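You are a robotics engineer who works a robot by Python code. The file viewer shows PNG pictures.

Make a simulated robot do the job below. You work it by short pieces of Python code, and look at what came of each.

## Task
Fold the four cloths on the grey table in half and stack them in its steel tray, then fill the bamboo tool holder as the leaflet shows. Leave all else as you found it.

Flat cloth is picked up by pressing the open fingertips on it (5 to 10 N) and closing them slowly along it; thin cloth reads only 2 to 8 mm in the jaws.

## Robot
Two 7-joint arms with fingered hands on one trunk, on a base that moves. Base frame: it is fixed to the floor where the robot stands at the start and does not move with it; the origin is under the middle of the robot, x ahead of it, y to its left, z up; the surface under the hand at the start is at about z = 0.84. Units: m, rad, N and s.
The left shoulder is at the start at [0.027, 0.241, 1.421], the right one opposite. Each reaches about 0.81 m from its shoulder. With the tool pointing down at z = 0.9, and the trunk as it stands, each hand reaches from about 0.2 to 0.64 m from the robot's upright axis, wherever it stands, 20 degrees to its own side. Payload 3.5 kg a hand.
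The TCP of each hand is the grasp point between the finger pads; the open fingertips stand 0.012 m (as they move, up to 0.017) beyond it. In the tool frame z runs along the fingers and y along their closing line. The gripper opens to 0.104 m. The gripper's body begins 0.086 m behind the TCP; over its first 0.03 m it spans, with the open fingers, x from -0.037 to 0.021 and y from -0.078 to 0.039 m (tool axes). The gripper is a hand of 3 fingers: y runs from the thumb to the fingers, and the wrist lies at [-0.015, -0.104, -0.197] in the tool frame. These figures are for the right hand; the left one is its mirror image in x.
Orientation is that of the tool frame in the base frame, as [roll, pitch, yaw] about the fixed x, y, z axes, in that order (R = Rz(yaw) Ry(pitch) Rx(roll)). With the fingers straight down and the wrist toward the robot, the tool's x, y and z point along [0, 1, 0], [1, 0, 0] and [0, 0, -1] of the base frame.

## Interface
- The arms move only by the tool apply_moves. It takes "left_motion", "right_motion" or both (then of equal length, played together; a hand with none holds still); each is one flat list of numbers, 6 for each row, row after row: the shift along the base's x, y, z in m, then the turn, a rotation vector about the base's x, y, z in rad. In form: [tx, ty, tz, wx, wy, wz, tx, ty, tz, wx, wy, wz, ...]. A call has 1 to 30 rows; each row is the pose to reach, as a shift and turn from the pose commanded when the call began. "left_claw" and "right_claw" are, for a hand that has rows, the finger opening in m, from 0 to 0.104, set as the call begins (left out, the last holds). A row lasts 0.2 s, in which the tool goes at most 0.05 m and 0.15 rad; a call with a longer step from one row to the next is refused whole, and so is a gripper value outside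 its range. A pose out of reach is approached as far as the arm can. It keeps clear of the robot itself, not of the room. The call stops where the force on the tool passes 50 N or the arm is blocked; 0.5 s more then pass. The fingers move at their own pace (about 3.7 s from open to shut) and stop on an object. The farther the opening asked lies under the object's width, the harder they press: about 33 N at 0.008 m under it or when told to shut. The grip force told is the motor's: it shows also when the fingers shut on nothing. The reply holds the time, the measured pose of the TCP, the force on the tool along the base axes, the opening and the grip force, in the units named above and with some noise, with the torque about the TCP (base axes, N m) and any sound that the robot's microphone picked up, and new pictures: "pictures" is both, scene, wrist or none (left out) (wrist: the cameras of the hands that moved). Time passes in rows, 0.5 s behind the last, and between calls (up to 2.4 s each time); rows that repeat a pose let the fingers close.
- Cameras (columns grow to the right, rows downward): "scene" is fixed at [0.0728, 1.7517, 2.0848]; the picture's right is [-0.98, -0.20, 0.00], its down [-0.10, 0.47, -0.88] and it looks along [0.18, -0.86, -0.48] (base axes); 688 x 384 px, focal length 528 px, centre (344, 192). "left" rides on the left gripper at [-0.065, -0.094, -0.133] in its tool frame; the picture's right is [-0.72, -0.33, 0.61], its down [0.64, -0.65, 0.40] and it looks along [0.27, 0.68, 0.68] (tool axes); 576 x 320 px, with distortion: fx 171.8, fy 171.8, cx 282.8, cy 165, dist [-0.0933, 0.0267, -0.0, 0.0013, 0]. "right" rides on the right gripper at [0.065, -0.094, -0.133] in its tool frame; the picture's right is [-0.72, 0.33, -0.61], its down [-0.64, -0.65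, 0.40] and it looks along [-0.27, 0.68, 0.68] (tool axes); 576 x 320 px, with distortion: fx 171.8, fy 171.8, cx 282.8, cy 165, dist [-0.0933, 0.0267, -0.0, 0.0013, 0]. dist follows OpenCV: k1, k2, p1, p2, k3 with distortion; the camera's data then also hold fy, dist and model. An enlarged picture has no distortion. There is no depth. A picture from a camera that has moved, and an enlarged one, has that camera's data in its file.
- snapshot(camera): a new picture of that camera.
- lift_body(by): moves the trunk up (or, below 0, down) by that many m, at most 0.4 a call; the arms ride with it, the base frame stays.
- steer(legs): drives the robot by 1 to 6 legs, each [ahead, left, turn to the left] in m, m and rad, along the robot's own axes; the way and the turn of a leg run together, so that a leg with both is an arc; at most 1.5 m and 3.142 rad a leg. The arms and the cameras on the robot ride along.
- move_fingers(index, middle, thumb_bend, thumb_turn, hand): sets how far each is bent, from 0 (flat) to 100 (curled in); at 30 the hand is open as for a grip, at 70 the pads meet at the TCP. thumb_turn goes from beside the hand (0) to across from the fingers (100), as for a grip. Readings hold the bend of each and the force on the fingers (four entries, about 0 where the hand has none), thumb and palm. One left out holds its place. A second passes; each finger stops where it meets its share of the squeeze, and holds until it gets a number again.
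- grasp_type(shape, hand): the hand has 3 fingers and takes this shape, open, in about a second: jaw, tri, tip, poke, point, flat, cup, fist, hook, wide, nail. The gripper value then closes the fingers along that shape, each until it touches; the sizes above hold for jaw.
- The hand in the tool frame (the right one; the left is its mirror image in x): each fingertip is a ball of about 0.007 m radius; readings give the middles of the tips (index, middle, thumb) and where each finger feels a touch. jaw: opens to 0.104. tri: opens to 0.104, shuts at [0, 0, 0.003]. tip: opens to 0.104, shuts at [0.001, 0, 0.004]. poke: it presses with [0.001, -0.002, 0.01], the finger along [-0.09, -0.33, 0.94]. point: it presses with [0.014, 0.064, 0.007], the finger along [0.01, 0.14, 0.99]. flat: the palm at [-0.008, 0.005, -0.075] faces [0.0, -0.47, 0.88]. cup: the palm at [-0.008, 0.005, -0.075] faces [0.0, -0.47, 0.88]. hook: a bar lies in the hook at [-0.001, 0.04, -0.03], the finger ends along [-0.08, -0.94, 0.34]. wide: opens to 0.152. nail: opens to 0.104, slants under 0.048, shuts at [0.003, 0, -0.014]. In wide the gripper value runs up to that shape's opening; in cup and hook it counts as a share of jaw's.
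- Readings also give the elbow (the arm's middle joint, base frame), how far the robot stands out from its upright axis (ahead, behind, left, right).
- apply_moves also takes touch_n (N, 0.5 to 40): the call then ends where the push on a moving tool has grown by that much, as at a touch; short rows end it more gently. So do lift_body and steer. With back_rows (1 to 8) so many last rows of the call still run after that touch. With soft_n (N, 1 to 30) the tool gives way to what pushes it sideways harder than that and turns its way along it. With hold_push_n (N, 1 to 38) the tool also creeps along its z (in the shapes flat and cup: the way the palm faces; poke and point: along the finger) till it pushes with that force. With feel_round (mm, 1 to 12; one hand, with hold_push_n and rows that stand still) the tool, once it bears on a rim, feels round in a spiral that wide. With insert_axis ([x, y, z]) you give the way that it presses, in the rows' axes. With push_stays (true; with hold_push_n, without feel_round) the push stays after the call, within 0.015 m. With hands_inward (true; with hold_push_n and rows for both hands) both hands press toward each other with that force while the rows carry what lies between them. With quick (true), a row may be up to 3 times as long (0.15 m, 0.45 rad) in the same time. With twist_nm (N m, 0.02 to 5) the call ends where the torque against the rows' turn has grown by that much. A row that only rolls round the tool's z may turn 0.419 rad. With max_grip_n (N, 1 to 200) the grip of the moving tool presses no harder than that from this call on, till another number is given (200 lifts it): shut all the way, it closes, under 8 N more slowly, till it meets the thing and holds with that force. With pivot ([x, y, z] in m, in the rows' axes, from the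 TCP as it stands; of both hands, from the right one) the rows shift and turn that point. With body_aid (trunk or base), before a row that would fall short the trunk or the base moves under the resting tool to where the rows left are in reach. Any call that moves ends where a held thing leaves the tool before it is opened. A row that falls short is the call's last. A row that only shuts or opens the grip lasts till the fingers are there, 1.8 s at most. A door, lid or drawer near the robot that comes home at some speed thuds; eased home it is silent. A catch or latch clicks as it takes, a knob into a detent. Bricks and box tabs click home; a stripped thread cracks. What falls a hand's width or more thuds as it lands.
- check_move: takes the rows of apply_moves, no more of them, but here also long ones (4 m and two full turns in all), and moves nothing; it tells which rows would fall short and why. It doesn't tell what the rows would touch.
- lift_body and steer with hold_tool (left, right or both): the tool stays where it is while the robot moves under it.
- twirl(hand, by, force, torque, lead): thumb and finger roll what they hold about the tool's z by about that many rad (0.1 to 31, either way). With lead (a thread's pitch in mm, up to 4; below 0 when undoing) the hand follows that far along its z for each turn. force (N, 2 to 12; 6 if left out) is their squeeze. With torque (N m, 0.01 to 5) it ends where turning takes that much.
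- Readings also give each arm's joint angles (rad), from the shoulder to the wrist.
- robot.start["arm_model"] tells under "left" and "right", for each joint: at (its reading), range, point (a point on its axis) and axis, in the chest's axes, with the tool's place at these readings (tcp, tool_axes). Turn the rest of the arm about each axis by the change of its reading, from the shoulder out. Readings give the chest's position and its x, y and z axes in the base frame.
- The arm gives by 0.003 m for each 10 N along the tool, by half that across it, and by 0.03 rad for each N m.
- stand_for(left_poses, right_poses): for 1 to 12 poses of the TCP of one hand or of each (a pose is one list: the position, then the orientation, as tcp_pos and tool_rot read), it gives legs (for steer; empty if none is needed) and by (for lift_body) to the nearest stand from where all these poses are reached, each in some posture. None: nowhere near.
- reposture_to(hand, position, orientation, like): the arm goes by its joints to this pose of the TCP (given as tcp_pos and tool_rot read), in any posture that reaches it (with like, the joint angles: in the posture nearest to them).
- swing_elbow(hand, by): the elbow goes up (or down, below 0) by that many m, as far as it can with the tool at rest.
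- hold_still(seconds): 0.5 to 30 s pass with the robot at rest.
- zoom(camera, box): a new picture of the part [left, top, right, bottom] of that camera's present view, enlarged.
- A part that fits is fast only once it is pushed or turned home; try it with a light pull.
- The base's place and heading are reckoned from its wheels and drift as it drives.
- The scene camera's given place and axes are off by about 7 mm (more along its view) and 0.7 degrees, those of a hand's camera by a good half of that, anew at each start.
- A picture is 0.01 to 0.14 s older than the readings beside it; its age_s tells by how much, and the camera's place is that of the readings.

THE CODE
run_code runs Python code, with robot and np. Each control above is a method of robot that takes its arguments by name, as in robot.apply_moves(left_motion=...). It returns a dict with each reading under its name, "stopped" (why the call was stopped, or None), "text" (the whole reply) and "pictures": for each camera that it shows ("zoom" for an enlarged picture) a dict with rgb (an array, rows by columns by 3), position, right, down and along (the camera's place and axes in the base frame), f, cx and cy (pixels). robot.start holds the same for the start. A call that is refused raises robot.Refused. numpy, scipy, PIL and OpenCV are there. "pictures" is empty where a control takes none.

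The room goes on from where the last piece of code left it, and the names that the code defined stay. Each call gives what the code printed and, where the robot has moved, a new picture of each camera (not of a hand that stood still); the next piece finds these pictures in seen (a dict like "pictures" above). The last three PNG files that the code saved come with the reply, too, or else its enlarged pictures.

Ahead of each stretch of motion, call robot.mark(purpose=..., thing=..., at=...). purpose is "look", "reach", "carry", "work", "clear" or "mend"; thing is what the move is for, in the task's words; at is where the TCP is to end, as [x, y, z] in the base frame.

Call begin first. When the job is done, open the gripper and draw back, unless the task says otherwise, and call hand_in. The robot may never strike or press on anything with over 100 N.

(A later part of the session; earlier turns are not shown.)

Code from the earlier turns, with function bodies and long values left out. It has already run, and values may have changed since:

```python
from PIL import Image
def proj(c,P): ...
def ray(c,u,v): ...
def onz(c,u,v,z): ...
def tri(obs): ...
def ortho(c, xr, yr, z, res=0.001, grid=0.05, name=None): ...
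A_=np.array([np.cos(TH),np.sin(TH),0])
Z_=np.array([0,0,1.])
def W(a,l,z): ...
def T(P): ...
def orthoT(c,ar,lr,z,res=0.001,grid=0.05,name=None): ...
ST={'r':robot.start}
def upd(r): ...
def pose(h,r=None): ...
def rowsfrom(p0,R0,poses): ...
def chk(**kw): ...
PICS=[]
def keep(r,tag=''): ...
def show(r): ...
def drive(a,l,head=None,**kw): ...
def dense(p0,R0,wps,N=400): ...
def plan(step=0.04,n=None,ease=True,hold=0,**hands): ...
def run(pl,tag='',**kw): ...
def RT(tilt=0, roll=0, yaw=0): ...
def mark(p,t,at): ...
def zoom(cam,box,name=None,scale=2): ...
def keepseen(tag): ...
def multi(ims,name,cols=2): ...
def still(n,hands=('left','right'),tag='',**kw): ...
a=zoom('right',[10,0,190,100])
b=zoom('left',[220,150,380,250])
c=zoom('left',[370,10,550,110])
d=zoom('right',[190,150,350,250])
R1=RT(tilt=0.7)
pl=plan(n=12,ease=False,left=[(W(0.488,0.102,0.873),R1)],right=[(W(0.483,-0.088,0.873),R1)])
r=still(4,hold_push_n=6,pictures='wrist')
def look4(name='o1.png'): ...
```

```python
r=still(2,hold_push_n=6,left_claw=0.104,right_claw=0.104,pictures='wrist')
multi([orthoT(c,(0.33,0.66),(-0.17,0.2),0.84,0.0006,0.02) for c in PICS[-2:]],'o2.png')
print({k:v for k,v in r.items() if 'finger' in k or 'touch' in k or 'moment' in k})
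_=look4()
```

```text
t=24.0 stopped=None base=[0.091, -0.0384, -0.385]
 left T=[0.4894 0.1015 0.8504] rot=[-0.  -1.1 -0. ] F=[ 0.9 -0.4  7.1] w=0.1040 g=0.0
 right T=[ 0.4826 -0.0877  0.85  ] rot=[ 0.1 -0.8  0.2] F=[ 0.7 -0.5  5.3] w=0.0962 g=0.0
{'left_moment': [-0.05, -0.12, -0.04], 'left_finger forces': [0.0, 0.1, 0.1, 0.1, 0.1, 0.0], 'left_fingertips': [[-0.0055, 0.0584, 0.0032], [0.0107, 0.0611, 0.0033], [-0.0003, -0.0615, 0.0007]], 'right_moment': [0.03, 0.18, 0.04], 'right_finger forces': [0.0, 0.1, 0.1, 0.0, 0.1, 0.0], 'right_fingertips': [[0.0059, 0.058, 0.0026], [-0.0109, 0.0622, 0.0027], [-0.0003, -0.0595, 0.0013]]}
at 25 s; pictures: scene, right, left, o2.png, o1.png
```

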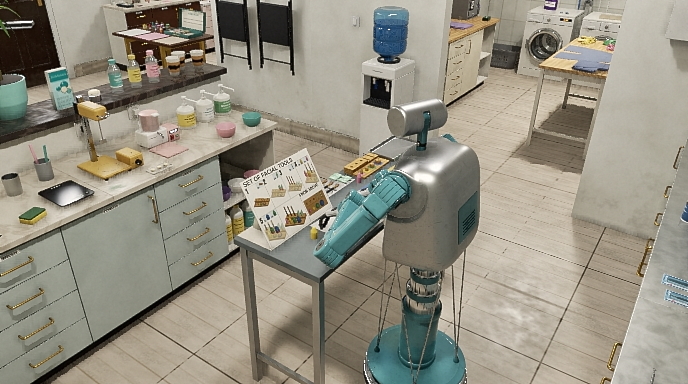

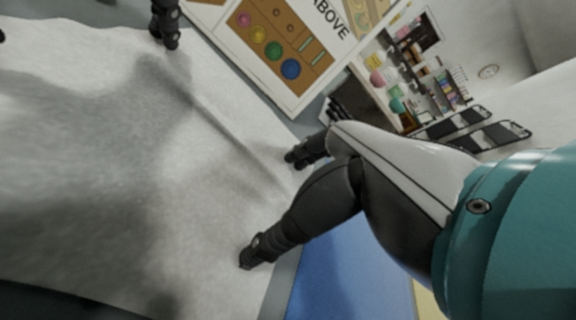

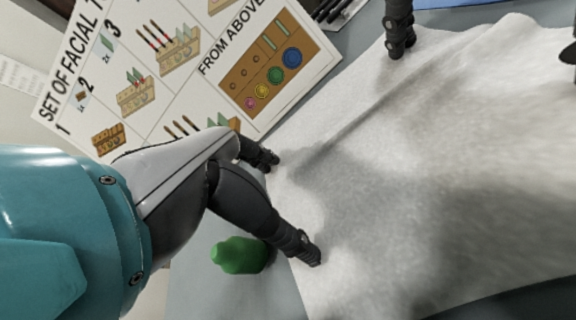

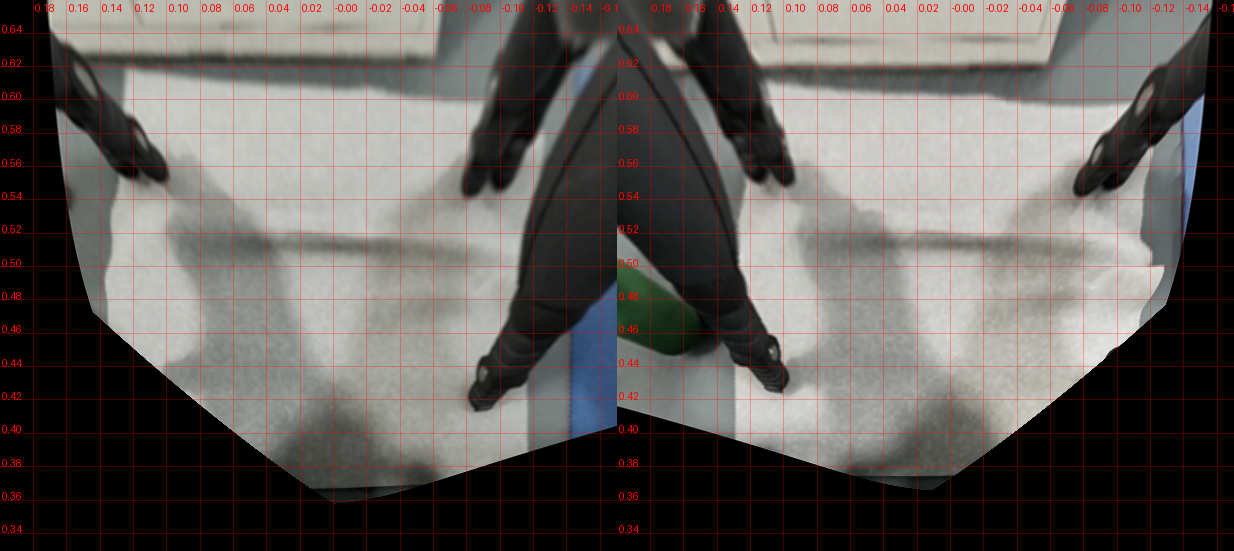

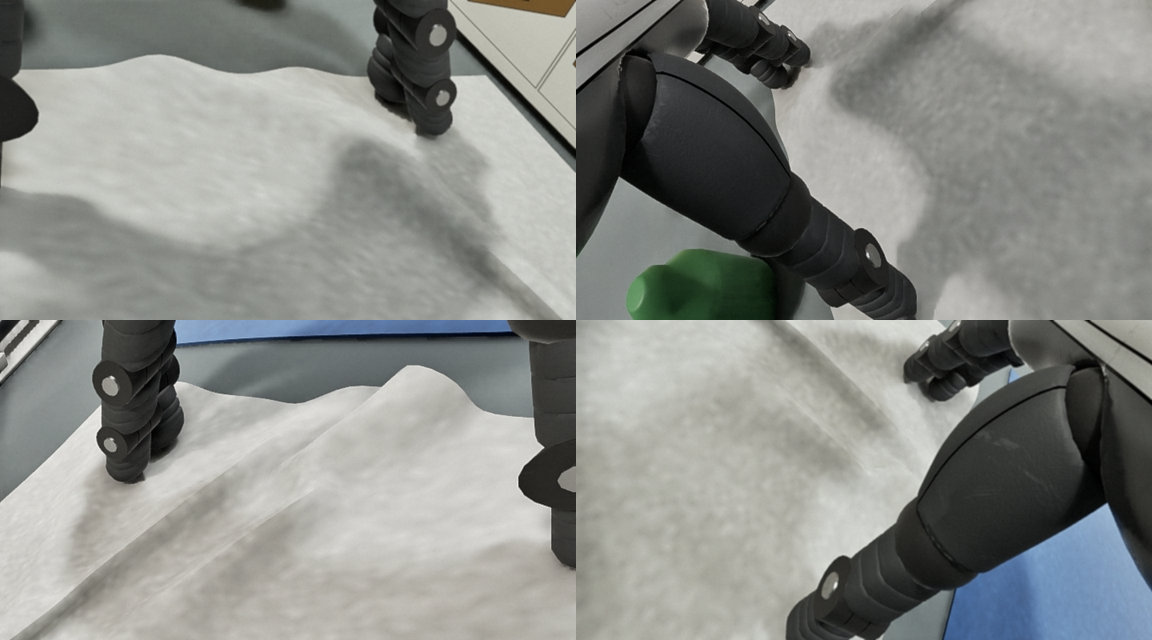

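```python
def slide(da,n,hold=0,hands=('left','right'),tag='',**kw):
    rows=[]
    for i in list(range(1,n+1))+[n]*hold: rows+=list(A_*da*i/n)+[0,0,0]
    rows=[float(x) for x in rows]
    if kw.pop('check',False): print(robot.check_move(**{h+'_motion':rows for h in hands})['text']); return
    r=upd(robot.apply_moves(**{h+'_motion':rows for h in hands},**kw)); keep(r,tag); show(r); return r
slide(-0.05,16,check=True)
mark('work','white cloth',W(0.444,0.102,0.853))
r=slide(-0.043,16,hold_push_n=6,left_claw=0.016,right_claw=0.016,pictures='wrist')
multi([orthoT(c,(0.33,0.66),(-0.17,0.2),0.84,0.0006,0.02) for c in PICS[-2:]],'o2.png')
print({k:v for k,v in r.items() if 'finger' in k or 'touch' in k or 'moment' in k or 'joint ang' in k})
_=look4()
```

```text
every row is in reach
left fingertips at the last pose, as now bent (base frame): [[0.496, -0.102, 0.845], [0.502, -0.087, 0.844], [0.388, -0.051, 0.846]]
right fingertips at the last pose, as now bent (base frame): [[0.422, -0.264, 0.846], [0.418, -0.281, 0.845], [0.311, -0.225, 0.845]]
t=28.6 stopped=stopped in row 16 (left hand): the held thing left the tool; the commanded pose is now the measured one base=[0.0909, -0.0383, -0.385]
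 left T=[0.4493 0.1015 0.8544] rot=[-0. -2. -0.] F=[2.  0.5 3.8] w=0.0126 g=0.1
 right T=[ 0.444  -0.0876  0.8556] rot=[ 0.2 -1.5  0.2] F=[2.  1.  2.1] w=0.0092 g=0.9
{'left_moment': [0.0, -0.03, -0.05], 'left_finger forces': [0.1, 0.0, 0.0, 0.0, 0.0, 0.1], 'left_fingertips': [[-0.0068, 0.0096, 0.0029], [0.012, 0.0129, 0.0052], [0.0002, -0.0152, 0.0028]], 'left_joint angles': [0.613, 0.555, -1.21, 2.402, 0.0, -1.808, 1.257], 'right_moment': [-0.02, 0.1, 0.0], 'right_finger forces': [0.1, 0.0, 0.1, 0.0, 0.0, 0.0], 'right_fingertips': [[0.0064, 0.003, 0.0036], [-0.0104, 0.0211, 0.0033], [-0.0004, -0.0111, 0.0023]], 'right_joint angles': [0.696, 0.56, -1.306, 2.414, 0.035, -1.848, 1.365]}
at 29 s; pictures: scene, right, left, o2.png, o1.png
```

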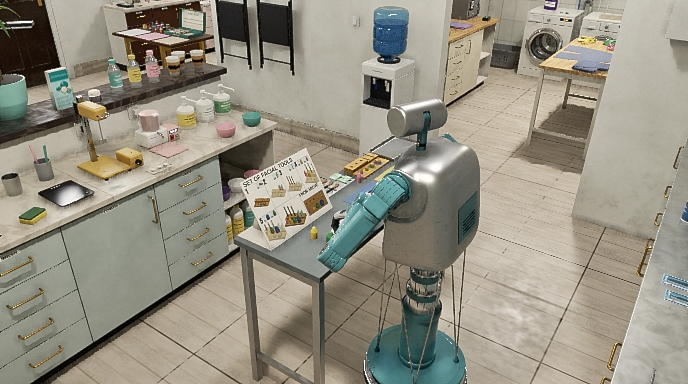

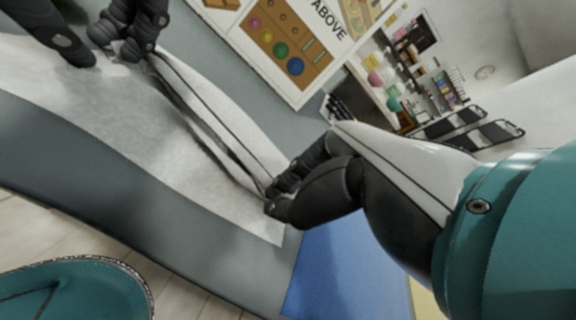

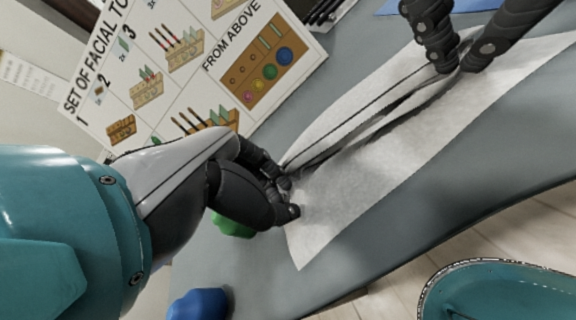

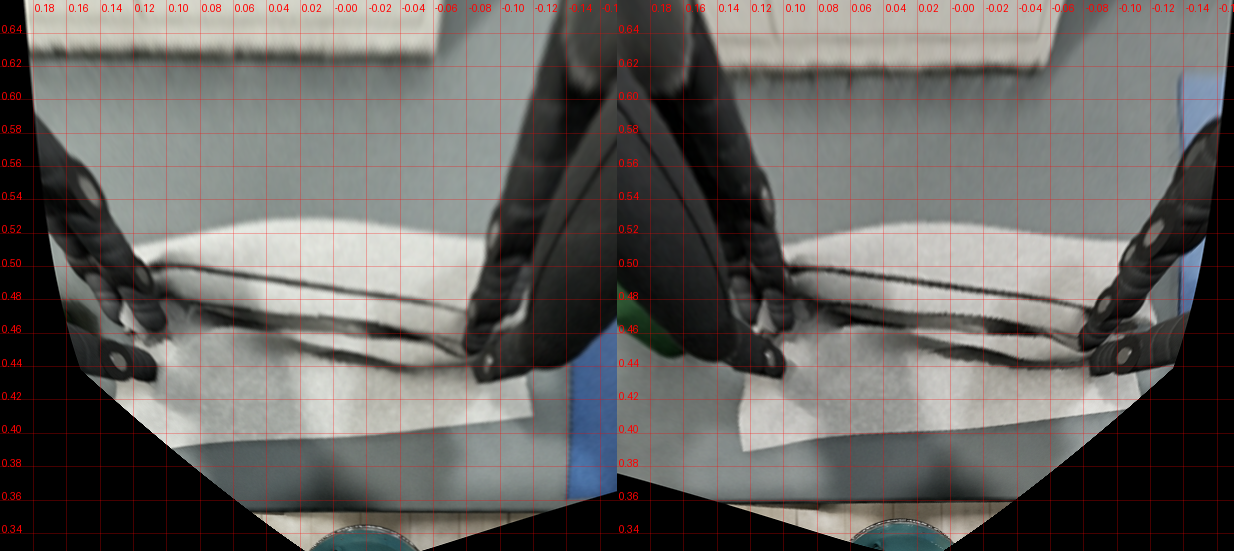

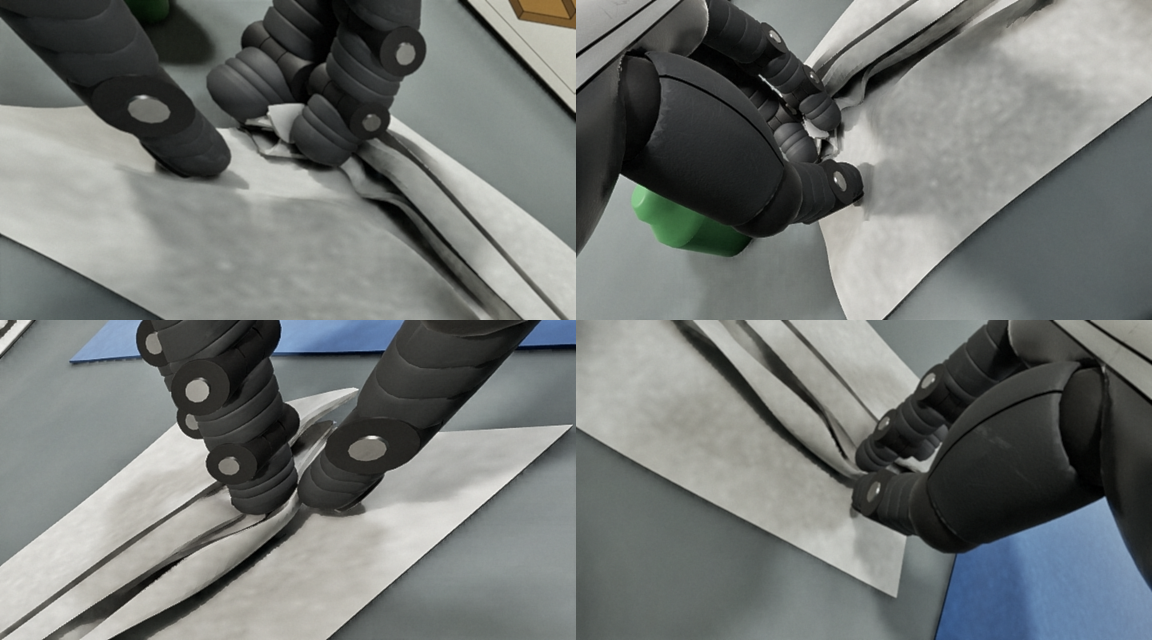

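```python
def fing(r=None):
    r=r or ST['r']; print({k:v for k,v in r.items() if 'finger' in k or 'touch' in k or 'moment' in k or 'joint ang' in k})
r=still(5,hold_push_n=8,left_claw=0.001,right_claw=0.001,max_grip_n=10,pictures='wrist')
fing(); _=look4()
```

```text
t=31.9 stopped=None base=[0.091, -0.0383, -0.385]
 left T=[0.449  0.1019 0.8522] rot=[-0.1 -1.8  0.1] F=[-0.2  0.4  7.5] w=0.0000 g=9.9
 right T=[ 0.445  -0.0878  0.8542] rot=[ 0.3 -1.9  0.1] F=[ 2.7 -0.2  8.6] w=0.0081 g=9.8
{'left_moment': [0.05, 0.03, 0.03], 'left_finger forces': [0.0, 0.0, 0.0, 0.0, 0.0, 0.0], 'left_fingertips': [[-0.0082, 0.0026, 0.0037], [0.0107, 0.0013, 0.0033], [0.001, -0.0013, 0.0035]], 'left_joint angles': [0.607, 0.557, -1.206, 2.396, 0.0, -1.801, 1.257], 'right_moment': [-0.07, -0.15, 0.03], 'right_finger forces': [0.0, 0.0, 0.0, 0.0, 0.0, 0.0], 'right_fingertips': [[0.0064, 0.0025, 0.004], [-0.0111, 0.0195, 0.0028], [-0.0003, -0.0092, 0.0018]], 'right_joint angles': [0.691, 0.562, -1.307, 2.409, 0.024, -1.84, 1.367]}
at 32 s; pictures: scene, left, o1.png
```

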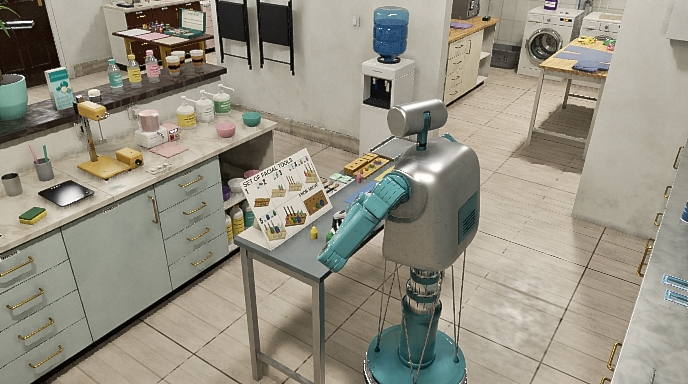

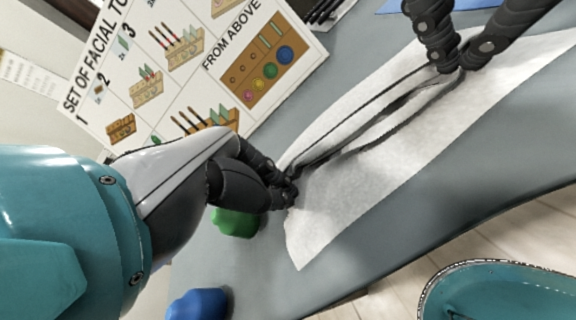

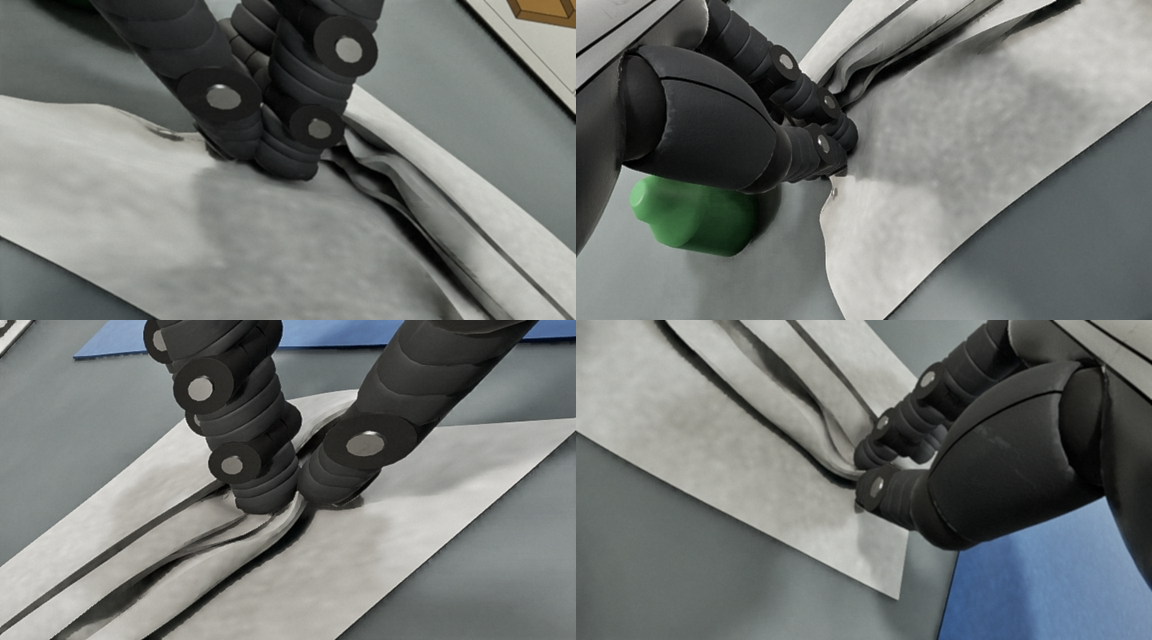

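```python
pL,RL=pose('left');pR,RR=pose('right')
r=run(plan(step=0.01,ease=False,left=[(pL+0.045*Z_+0.015*A_,R1)],right=[(pR+0.043*Z_+0.019*A_,R1)]),pictures='wrist')
fing(); _=look4()
```

```text
t=33.3 stopped=None base=[0.091, -0.0383, -0.385]
 left T=[0.4635 0.1018 0.8948] rot=[ 0.2 -0.2  0.1] F=[-0.   0.1 -0.5] w=0.0000 g=7.7
 right T=[ 0.4623 -0.0875  0.8933] rot=[-0.   0.2  0.2] F=[-0.2  0.3 -0.7] w=0.0067 g=10.8
{'left_moment': [-0.06, -0.02, -0.03], 'left_finger forces': [0.0, 0.0, 0.1, 0.0, 0.0, 0.0], 'left_fingertips': [[-0.0082, 0.0026, 0.0037], [0.0107, 0.0013, 0.0033], [0.0011, 0.0005, 0.0014]], 'left_joint angles': [0.693, 0.499, -1.093, 2.429, 0.154, -1.936, 1.194], 'right_moment': [-0.07, -0.05, -0.03], 'right_finger forces': [0.1, 0.1, 0.0, 0.0, 0.0, 0.1], 'right_fingertips': [[0.0052, 0.0012, 0.0043], [-0.0113, 0.0179, 0.0017], [-0.0025, -0.0078, 0.002]], 'right_joint angles': [0.77, 0.515, -1.178, 2.428, 0.197, -1.943, 1.304]}
at 34 s; pictures: scene, right, left, o1.png
```

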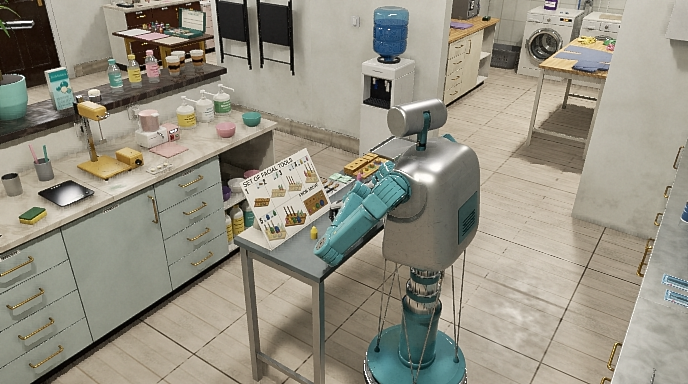

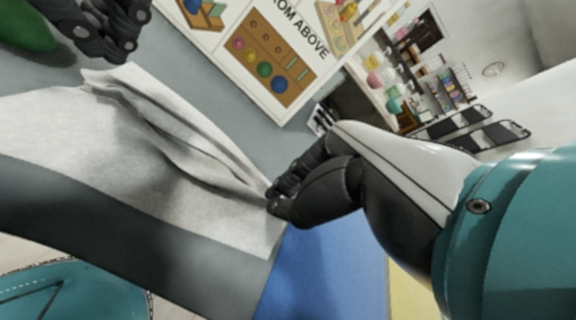

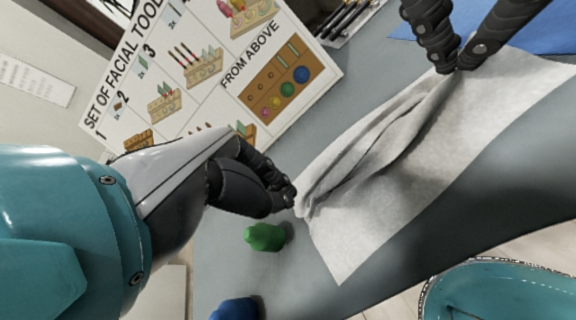

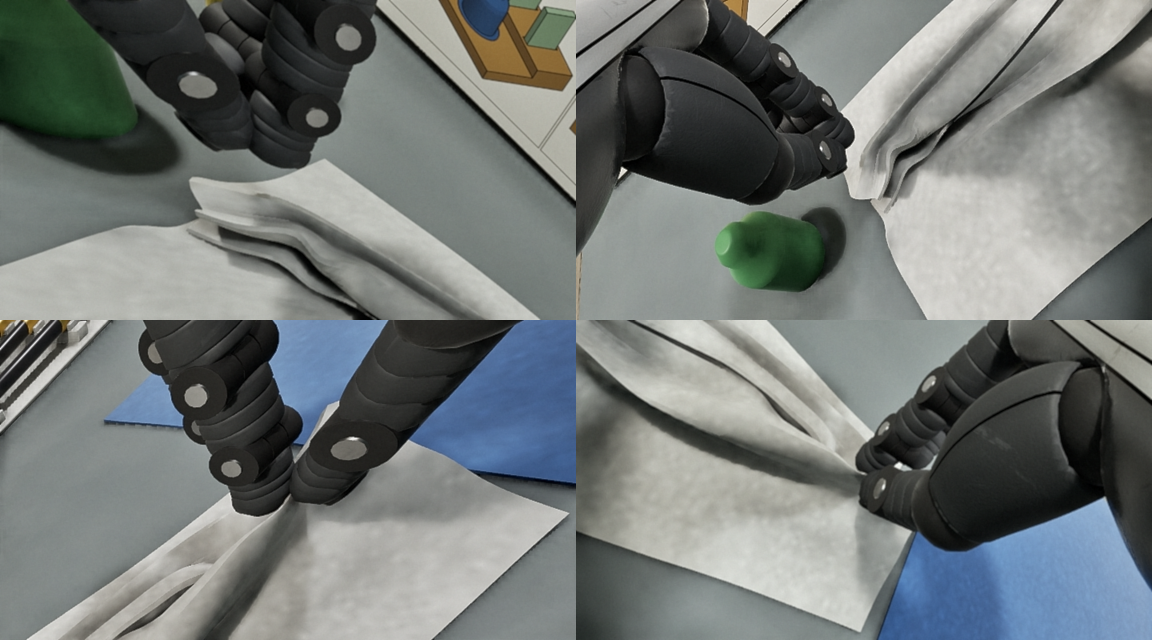

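```python
def up(c,s=2): return Image.fromarray(c['rgb']).resize((c['rgb'].shape[1]*s,c['rgb'].shape[0]*s),Image.LANCZOS)
za=zoom('right',[60,45,180,125]); zb=zoom('left',[275,170,385,240])
up(za).save('o1.png'); up(zb).save('o2.png')
multi([orthoT(c,(0.36,0.58),(-0.15,0.16),0.84,0.0005,0.02) for c in PICS[-2:]],'o3.png')
```

```text
at 34 s; pictures: o1.png, o2.png, o3.png
```

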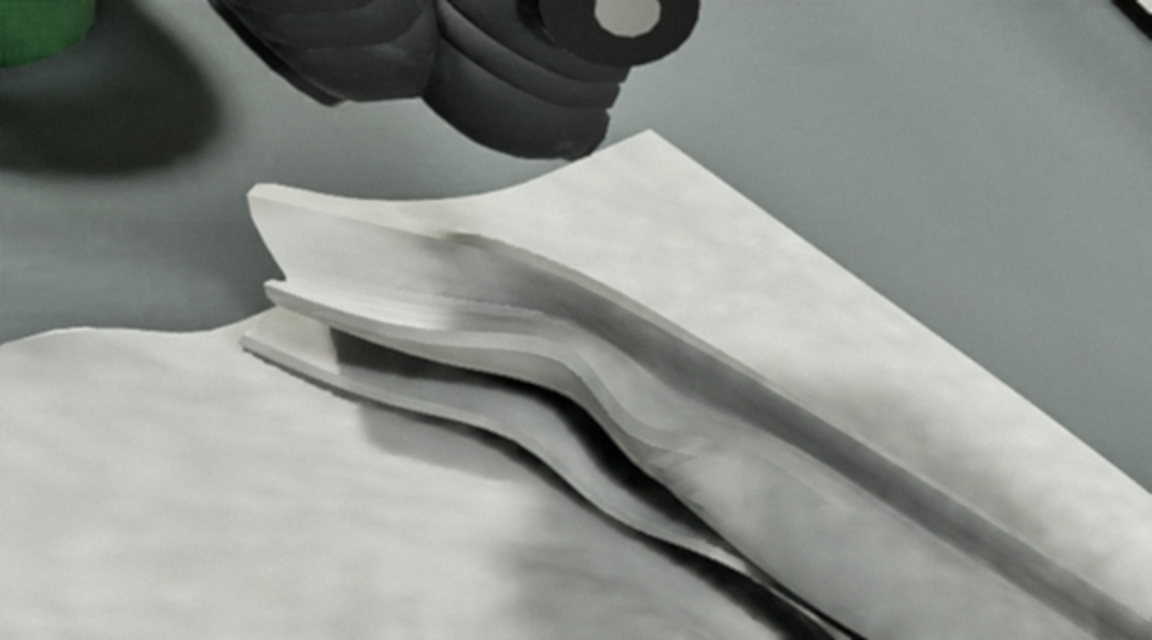

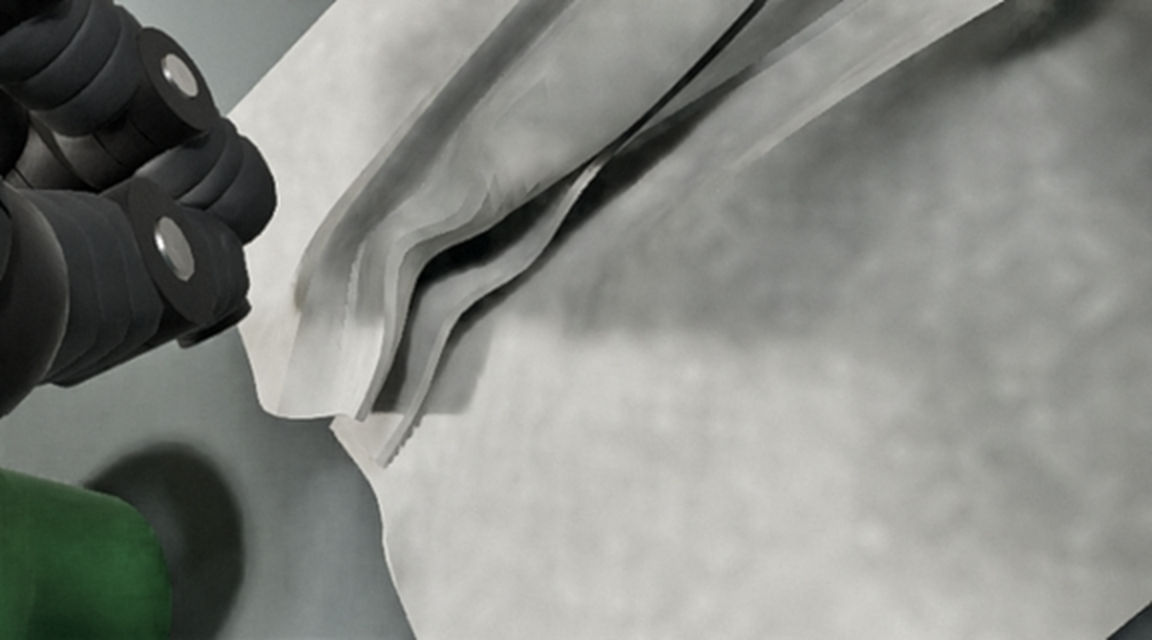

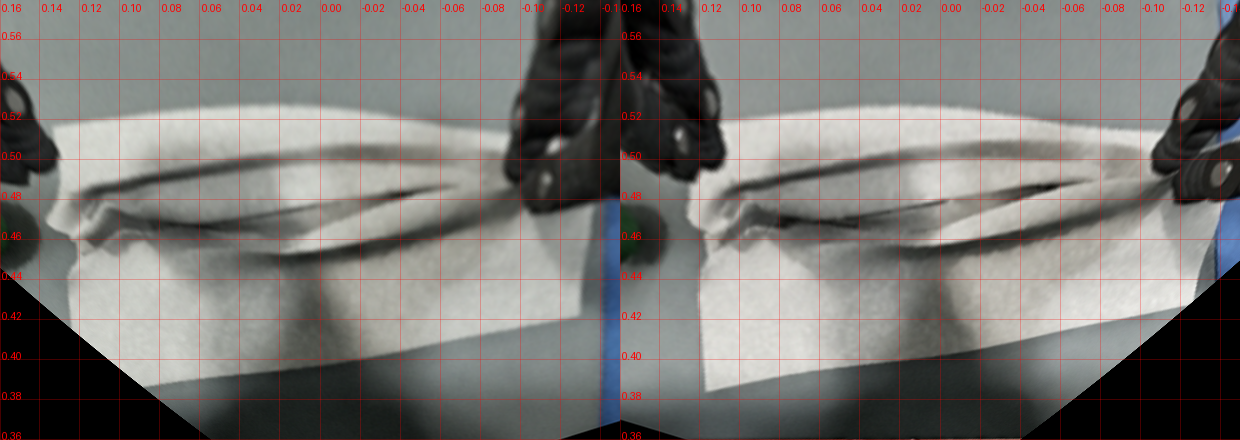

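```python
mark('mend','white cloth',W(0.445,-0.088,0.858))
r=run(plan(step=0.012,ease=False,left=[(W(0.461,0.095,0.89),R1)],right=[(W(0.443,-0.090,0.860),R1)]),left_claw=0.07)
pl=plan(n=10,ease=False,right=[(W(0.443,-0.090,0.862),R1)])
pl['right']+=[(W(0.449,-0.090,0.875),R1),(W(0.455,-0.090,0.89),R1)]
r=run(pl,right_claw=0.07,pictures='both')
keep({**r,'pictures':robot.snapshot(camera='left')['pictures']})
multi([orthoT(c,(0.33,0.62),(-0.16,0.16),0.84,0.0005,0.02) for c in PICS[-2:]],'o3.png'); _=look4()
```

```text
t=35.4 stopped=None base=[0.091, -0.0383, -0.385]
 left T=[0.4613 0.0946 0.8892] rot=[ 0.1 -0.9 -0.4] F=[0.3 0.4 0.4] w=0.0722 g=0.1
 right T=[ 0.4436 -0.0903  0.8611] rot=[ 0.2 -1.2 -0.1] F=[-0.2  0.7  1.8] w=0.0067 g=10.0
t=39.0 stopped=None base=[0.091, -0.0383, -0.385]
 left T=[0.4614 0.0946 0.8892] rot=[ 0.1 -0.9 -0.4] F=[0.1 0.5 0.2] w=0.0722 g=0.0
 right T=[ 0.455  -0.0899  0.8888] rot=[-0.1 -0.7 -0.1] F=[-0.2  1.2  0.1] w=0.0688 g=0.0
at 39 s; pictures: scene, right, left, o3.png, o1.png
```

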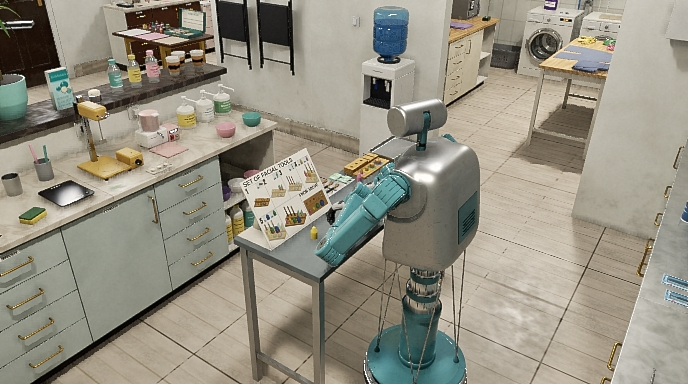

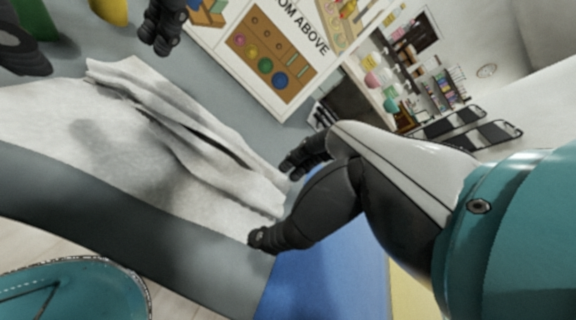

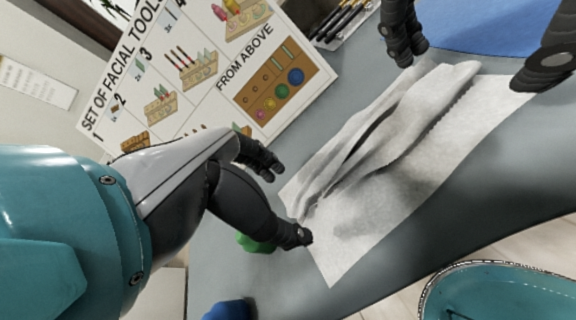

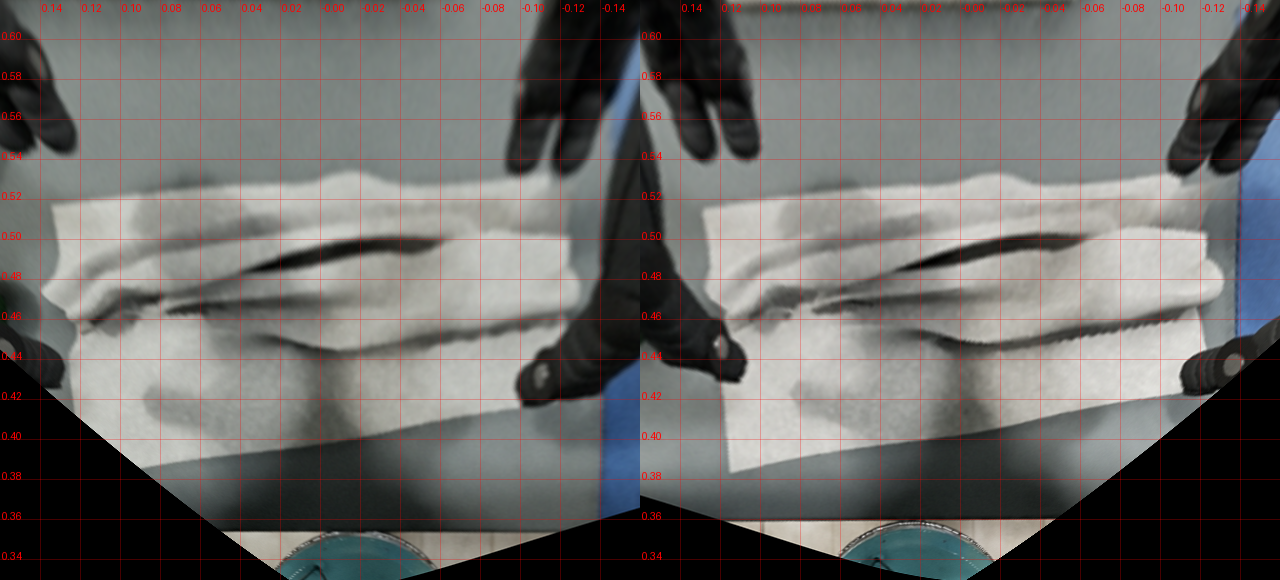

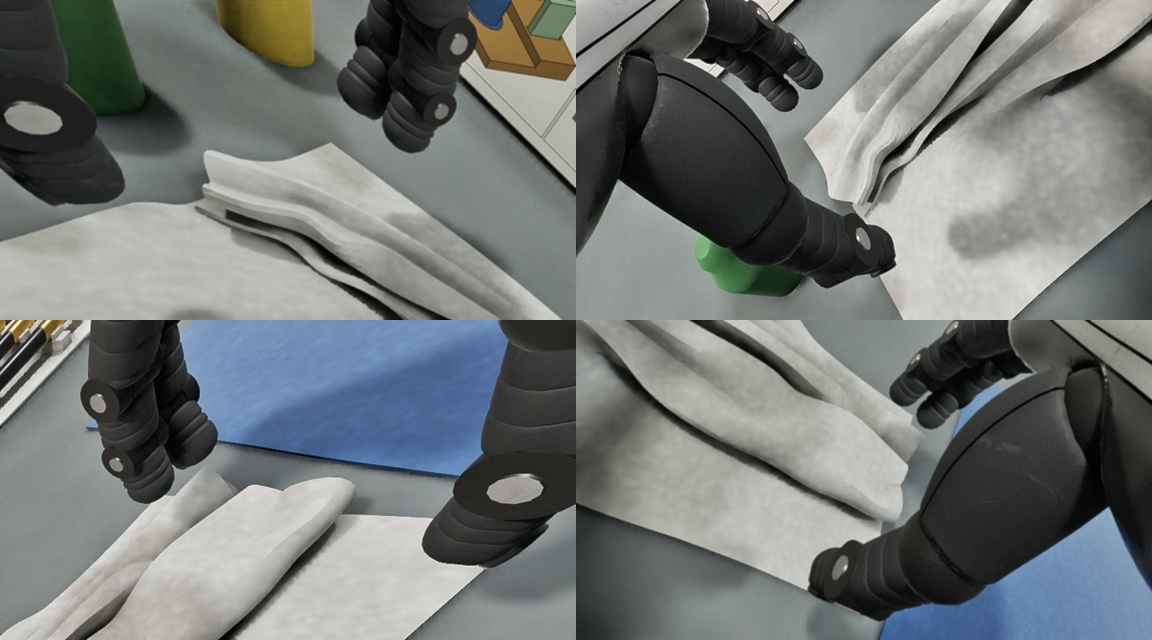

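```python
za=zoom('left',[370,30,510,120]); zb=zoom('right',[200,120,320,240])
up(za).save('o1.png'); up(zb).save('o2.png')
```

```text
at 39 s; pictures: o1.png, o2.png
```

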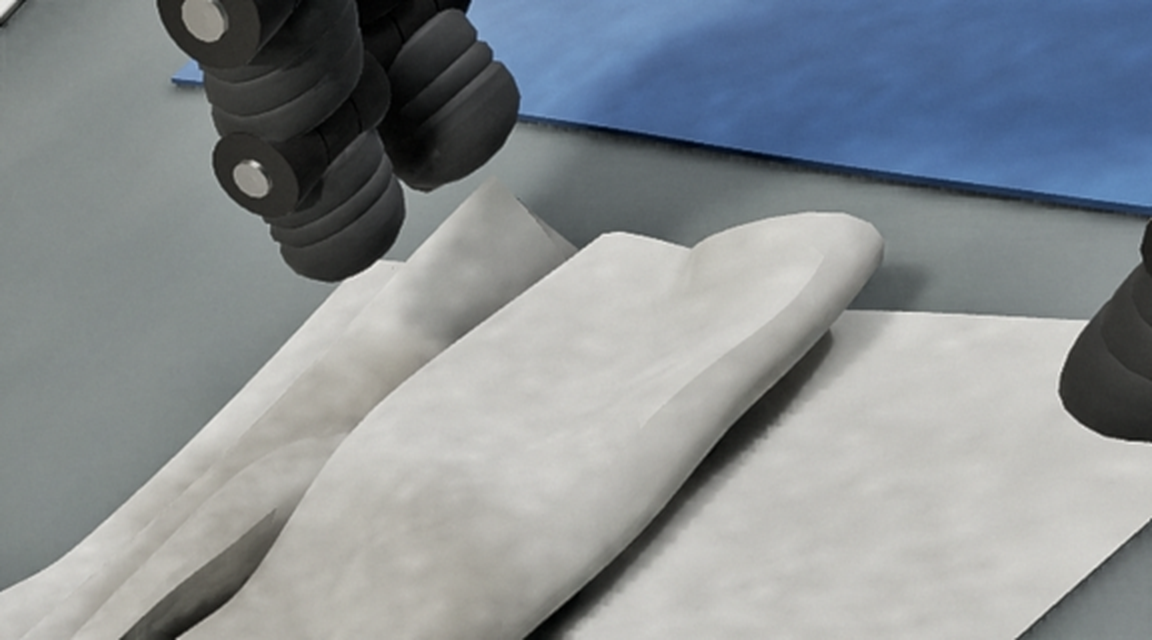

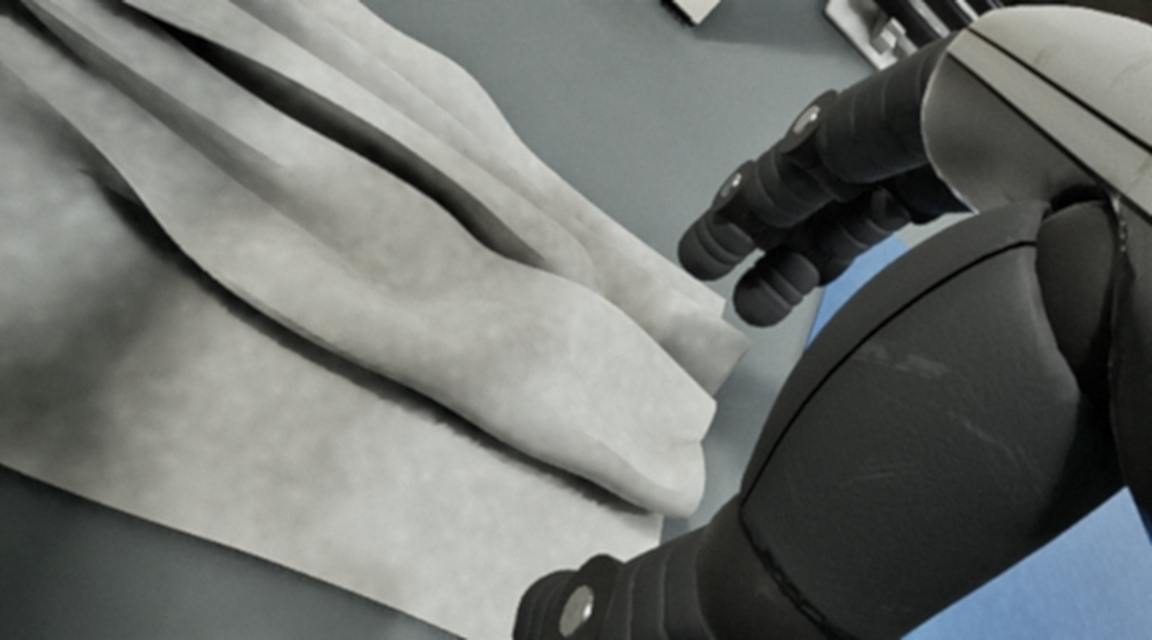

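```python
mark('mend','white cloth',W(0.34,0.095,0.853))
r=drive(0.025,0.005,head=ST['r']['robot x, y, heading'][2])
R2=RT(tilt=0.0)
r=run(plan(step=0.015,ease=False,left=[(W(0.372,0.093,0.872),R2),(W(0.372,0.093,0.858),R2)],right=[(W(0.395,-0.086,0.872),R2),(W(0.395,-0.086,0.858),R2)]),pictures='wrist')
multi([orthoT(c,(0.33,0.62),(-0.16,0.16),0.84,0.0005,0.02) for c in PICS[-2:]],'o3.png')
```

```text
t=40.5 stopped=None base=[0.0261, -0.0061, -0.386]
 left T=[0.3888 0.099  0.8891] rot=[ 0.1 -0.9 -0.5] F=[0.3 0.1 0.1] w=0.0722 g=0.1
 right T=[ 0.382  -0.0857  0.8889] rot=[-0.1 -0.6 -0.2] F=[0.1 0.2 0.4] w=0.0688 g=0.1
t=41.6 stopped=None base=[0.0258, -0.0059, -0.386]
 left T=[0.3716 0.0925 0.8585] rot=[ 0.1  0.  -0. ] F=[0.5 0.1 0.2] w=0.0722 g=0.0
 right T=[ 0.3945 -0.0858  0.8579] rot=[-0.  -0.  -0.1] F=[-0.1 -0.3  0. ] w=0.0688 g=0.1
at 42 s; pictures: scene, right, left, o3.png
```

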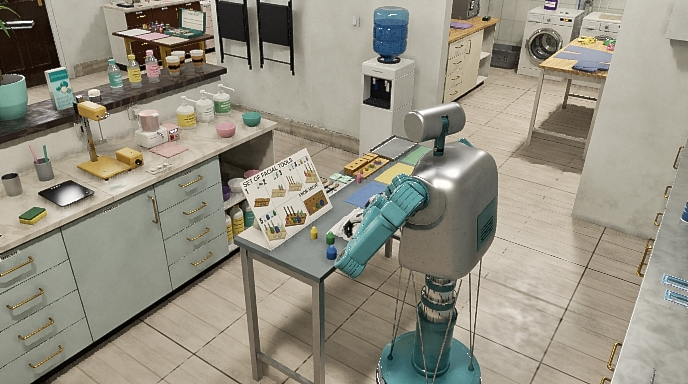

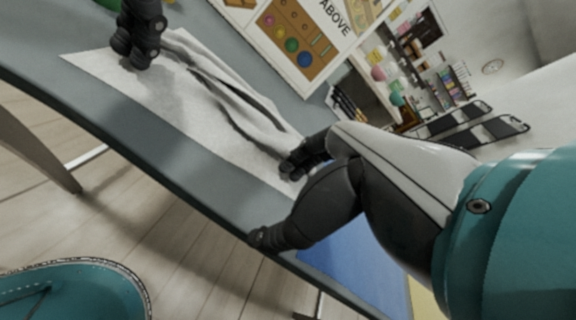

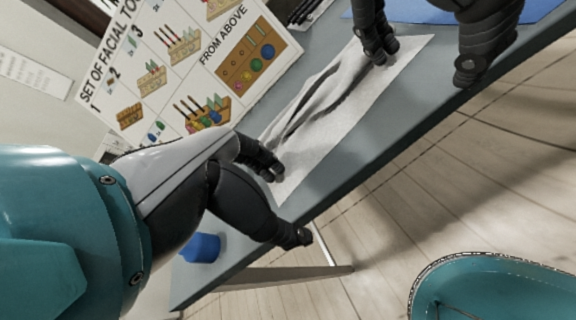

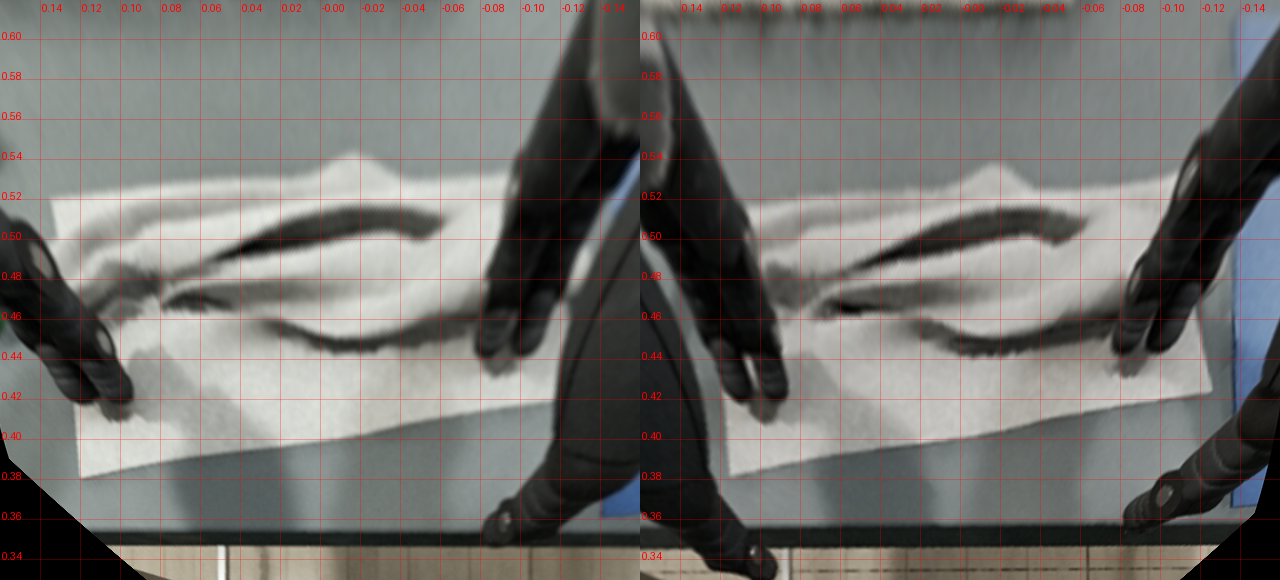

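```python
def press_slide(d,n,pre=3,hold=0,tag='',**kw):
    a={}
    for h,v in d.items():
        rows=[]
        for i in [0]*pre+list(range(1,n+1))+[n]*hold: rows+=list(W(v[0],v[1],0)*i/n)+[0,0,0]
        a[h+'_motion']=[float(x) for x in rows]
    r=upd(robot.apply_moves(**a,**kw)); keep(r,tag); show(r); return r
r=press_slide({'left':(-0.027,0.002),'right':(-0.060,0.0)},8,pre=4,hold_push_n=5,pictures='wrist')
multi([orthoT(c,(0.33,0.62),(-0.16,0.16),0.84,0.0005,0.02) for c in PICS[-2:]],'o3.png'); fing()
```

```text
t=44.5 stopped=None base=[0.0258, -0.0059, -0.386]
 left T=[0.3468 0.0951 0.8524] rot=[ 0.1 -0.8  0.1] F=[4.1 0.4 6.5] w=0.0677 g=0.0
 right T=[ 0.3367 -0.086   0.852 ] rot=[ 0.1 -0.6 -0.1] F=[3.5 0.  4.1] w=0.0688 g=0.1
{'left_moment': [-0.07, -0.24, -0.06], 'left_finger forces': [0.0, 0.0, 0.0, 0.0, 0.0, 0.0], 'left_fingertips': [[-0.0051, 0.0414, 0.0041], [0.011, 0.042, 0.0033], [0.0004, -0.0424, 0.0028]], 'left_joint angles': [0.559, 0.504, -1.251, 2.442, -0.073, -1.89, 1.26], 'right_moment': [-0.11, -0.23, 0.04], 'right_finger forces': [0.0, 0.0, 0.0, 0.0, 0.0, 0.0], 'right_fingertips': [[0.0063, 0.0423, 0.0039], [-0.011, 0.0405, 0.0041], [0.0, -0.0425, 0.0033]], 'right_joint angles': [0.609, 0.555, -1.337, 2.484, -0.058, -1.913, 1.365]}
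at 44 s; pictures: scene, right, left, o3.png
```

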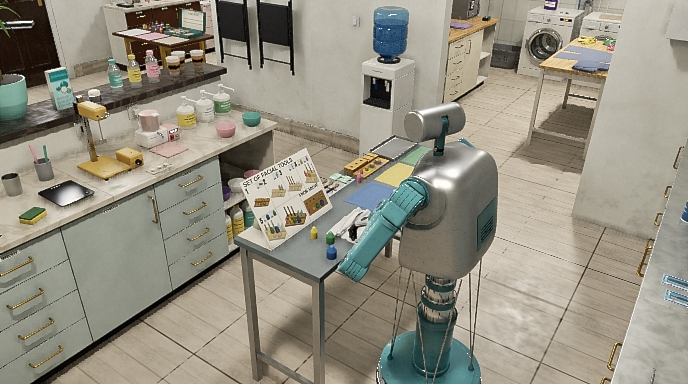

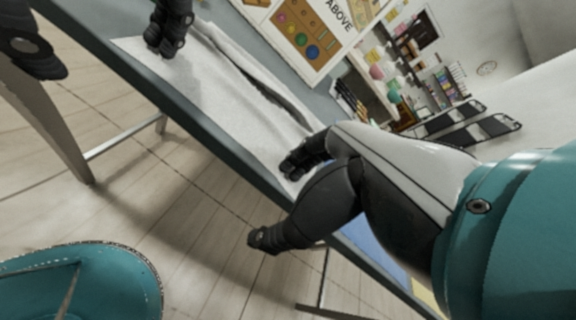

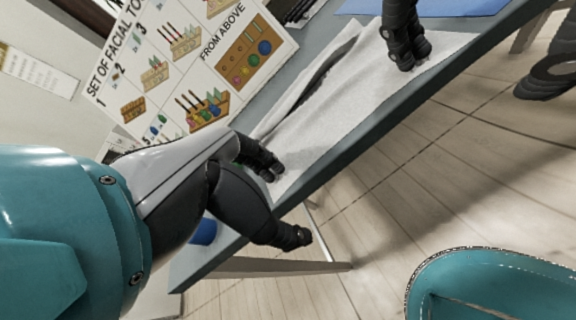

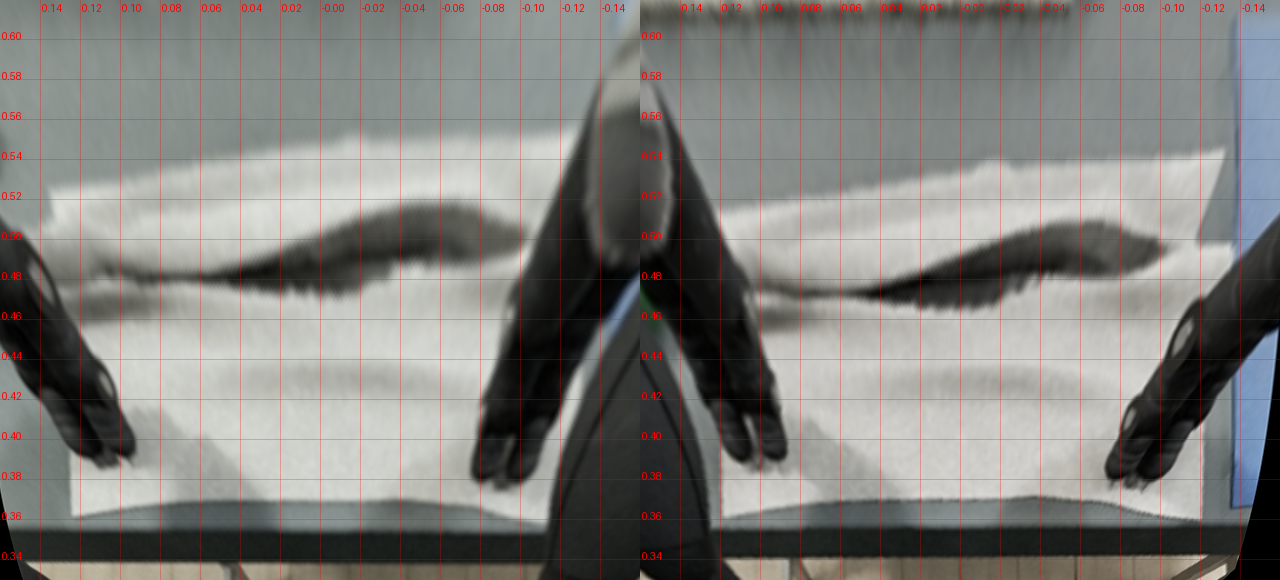

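```python
r=run(plan(step=0.025,left=[(W(0.36,0.095,0.885),R1),(W(0.42,0.095,0.895),R1),(W(0.455,0.095,0.89),R1)],right=[(W(0.35,-0.086,0.885),R1),(W(0.42,-0.088,0.895),R1),(W(0.47,-0.09,0.89),R1)]),pictures='wrist')
multi([orthoT(c,(0.33,0.62),(-0.16,0.16),0.84,0.0005,0.02) for c in PICS[-2:]],'o3.png'); _=look4()
```

```text
t=46.8 stopped=None base=[0.0258, -0.0059, -0.386]
 left T=[0.4526 0.0948 0.8873] rot=[ 0.1  0.1 -0. ] F=[ 0.  -0.1  0. ] w=0.0673 g=0.1
 right T=[ 0.4671 -0.09    0.8879] rot=[-0.  -0.  -0.1] F=[ 0.6  0.9 -0.6] w=0.0688 g=0.0
at 47 s; pictures: scene, right, left, o3.png, o1.png
```

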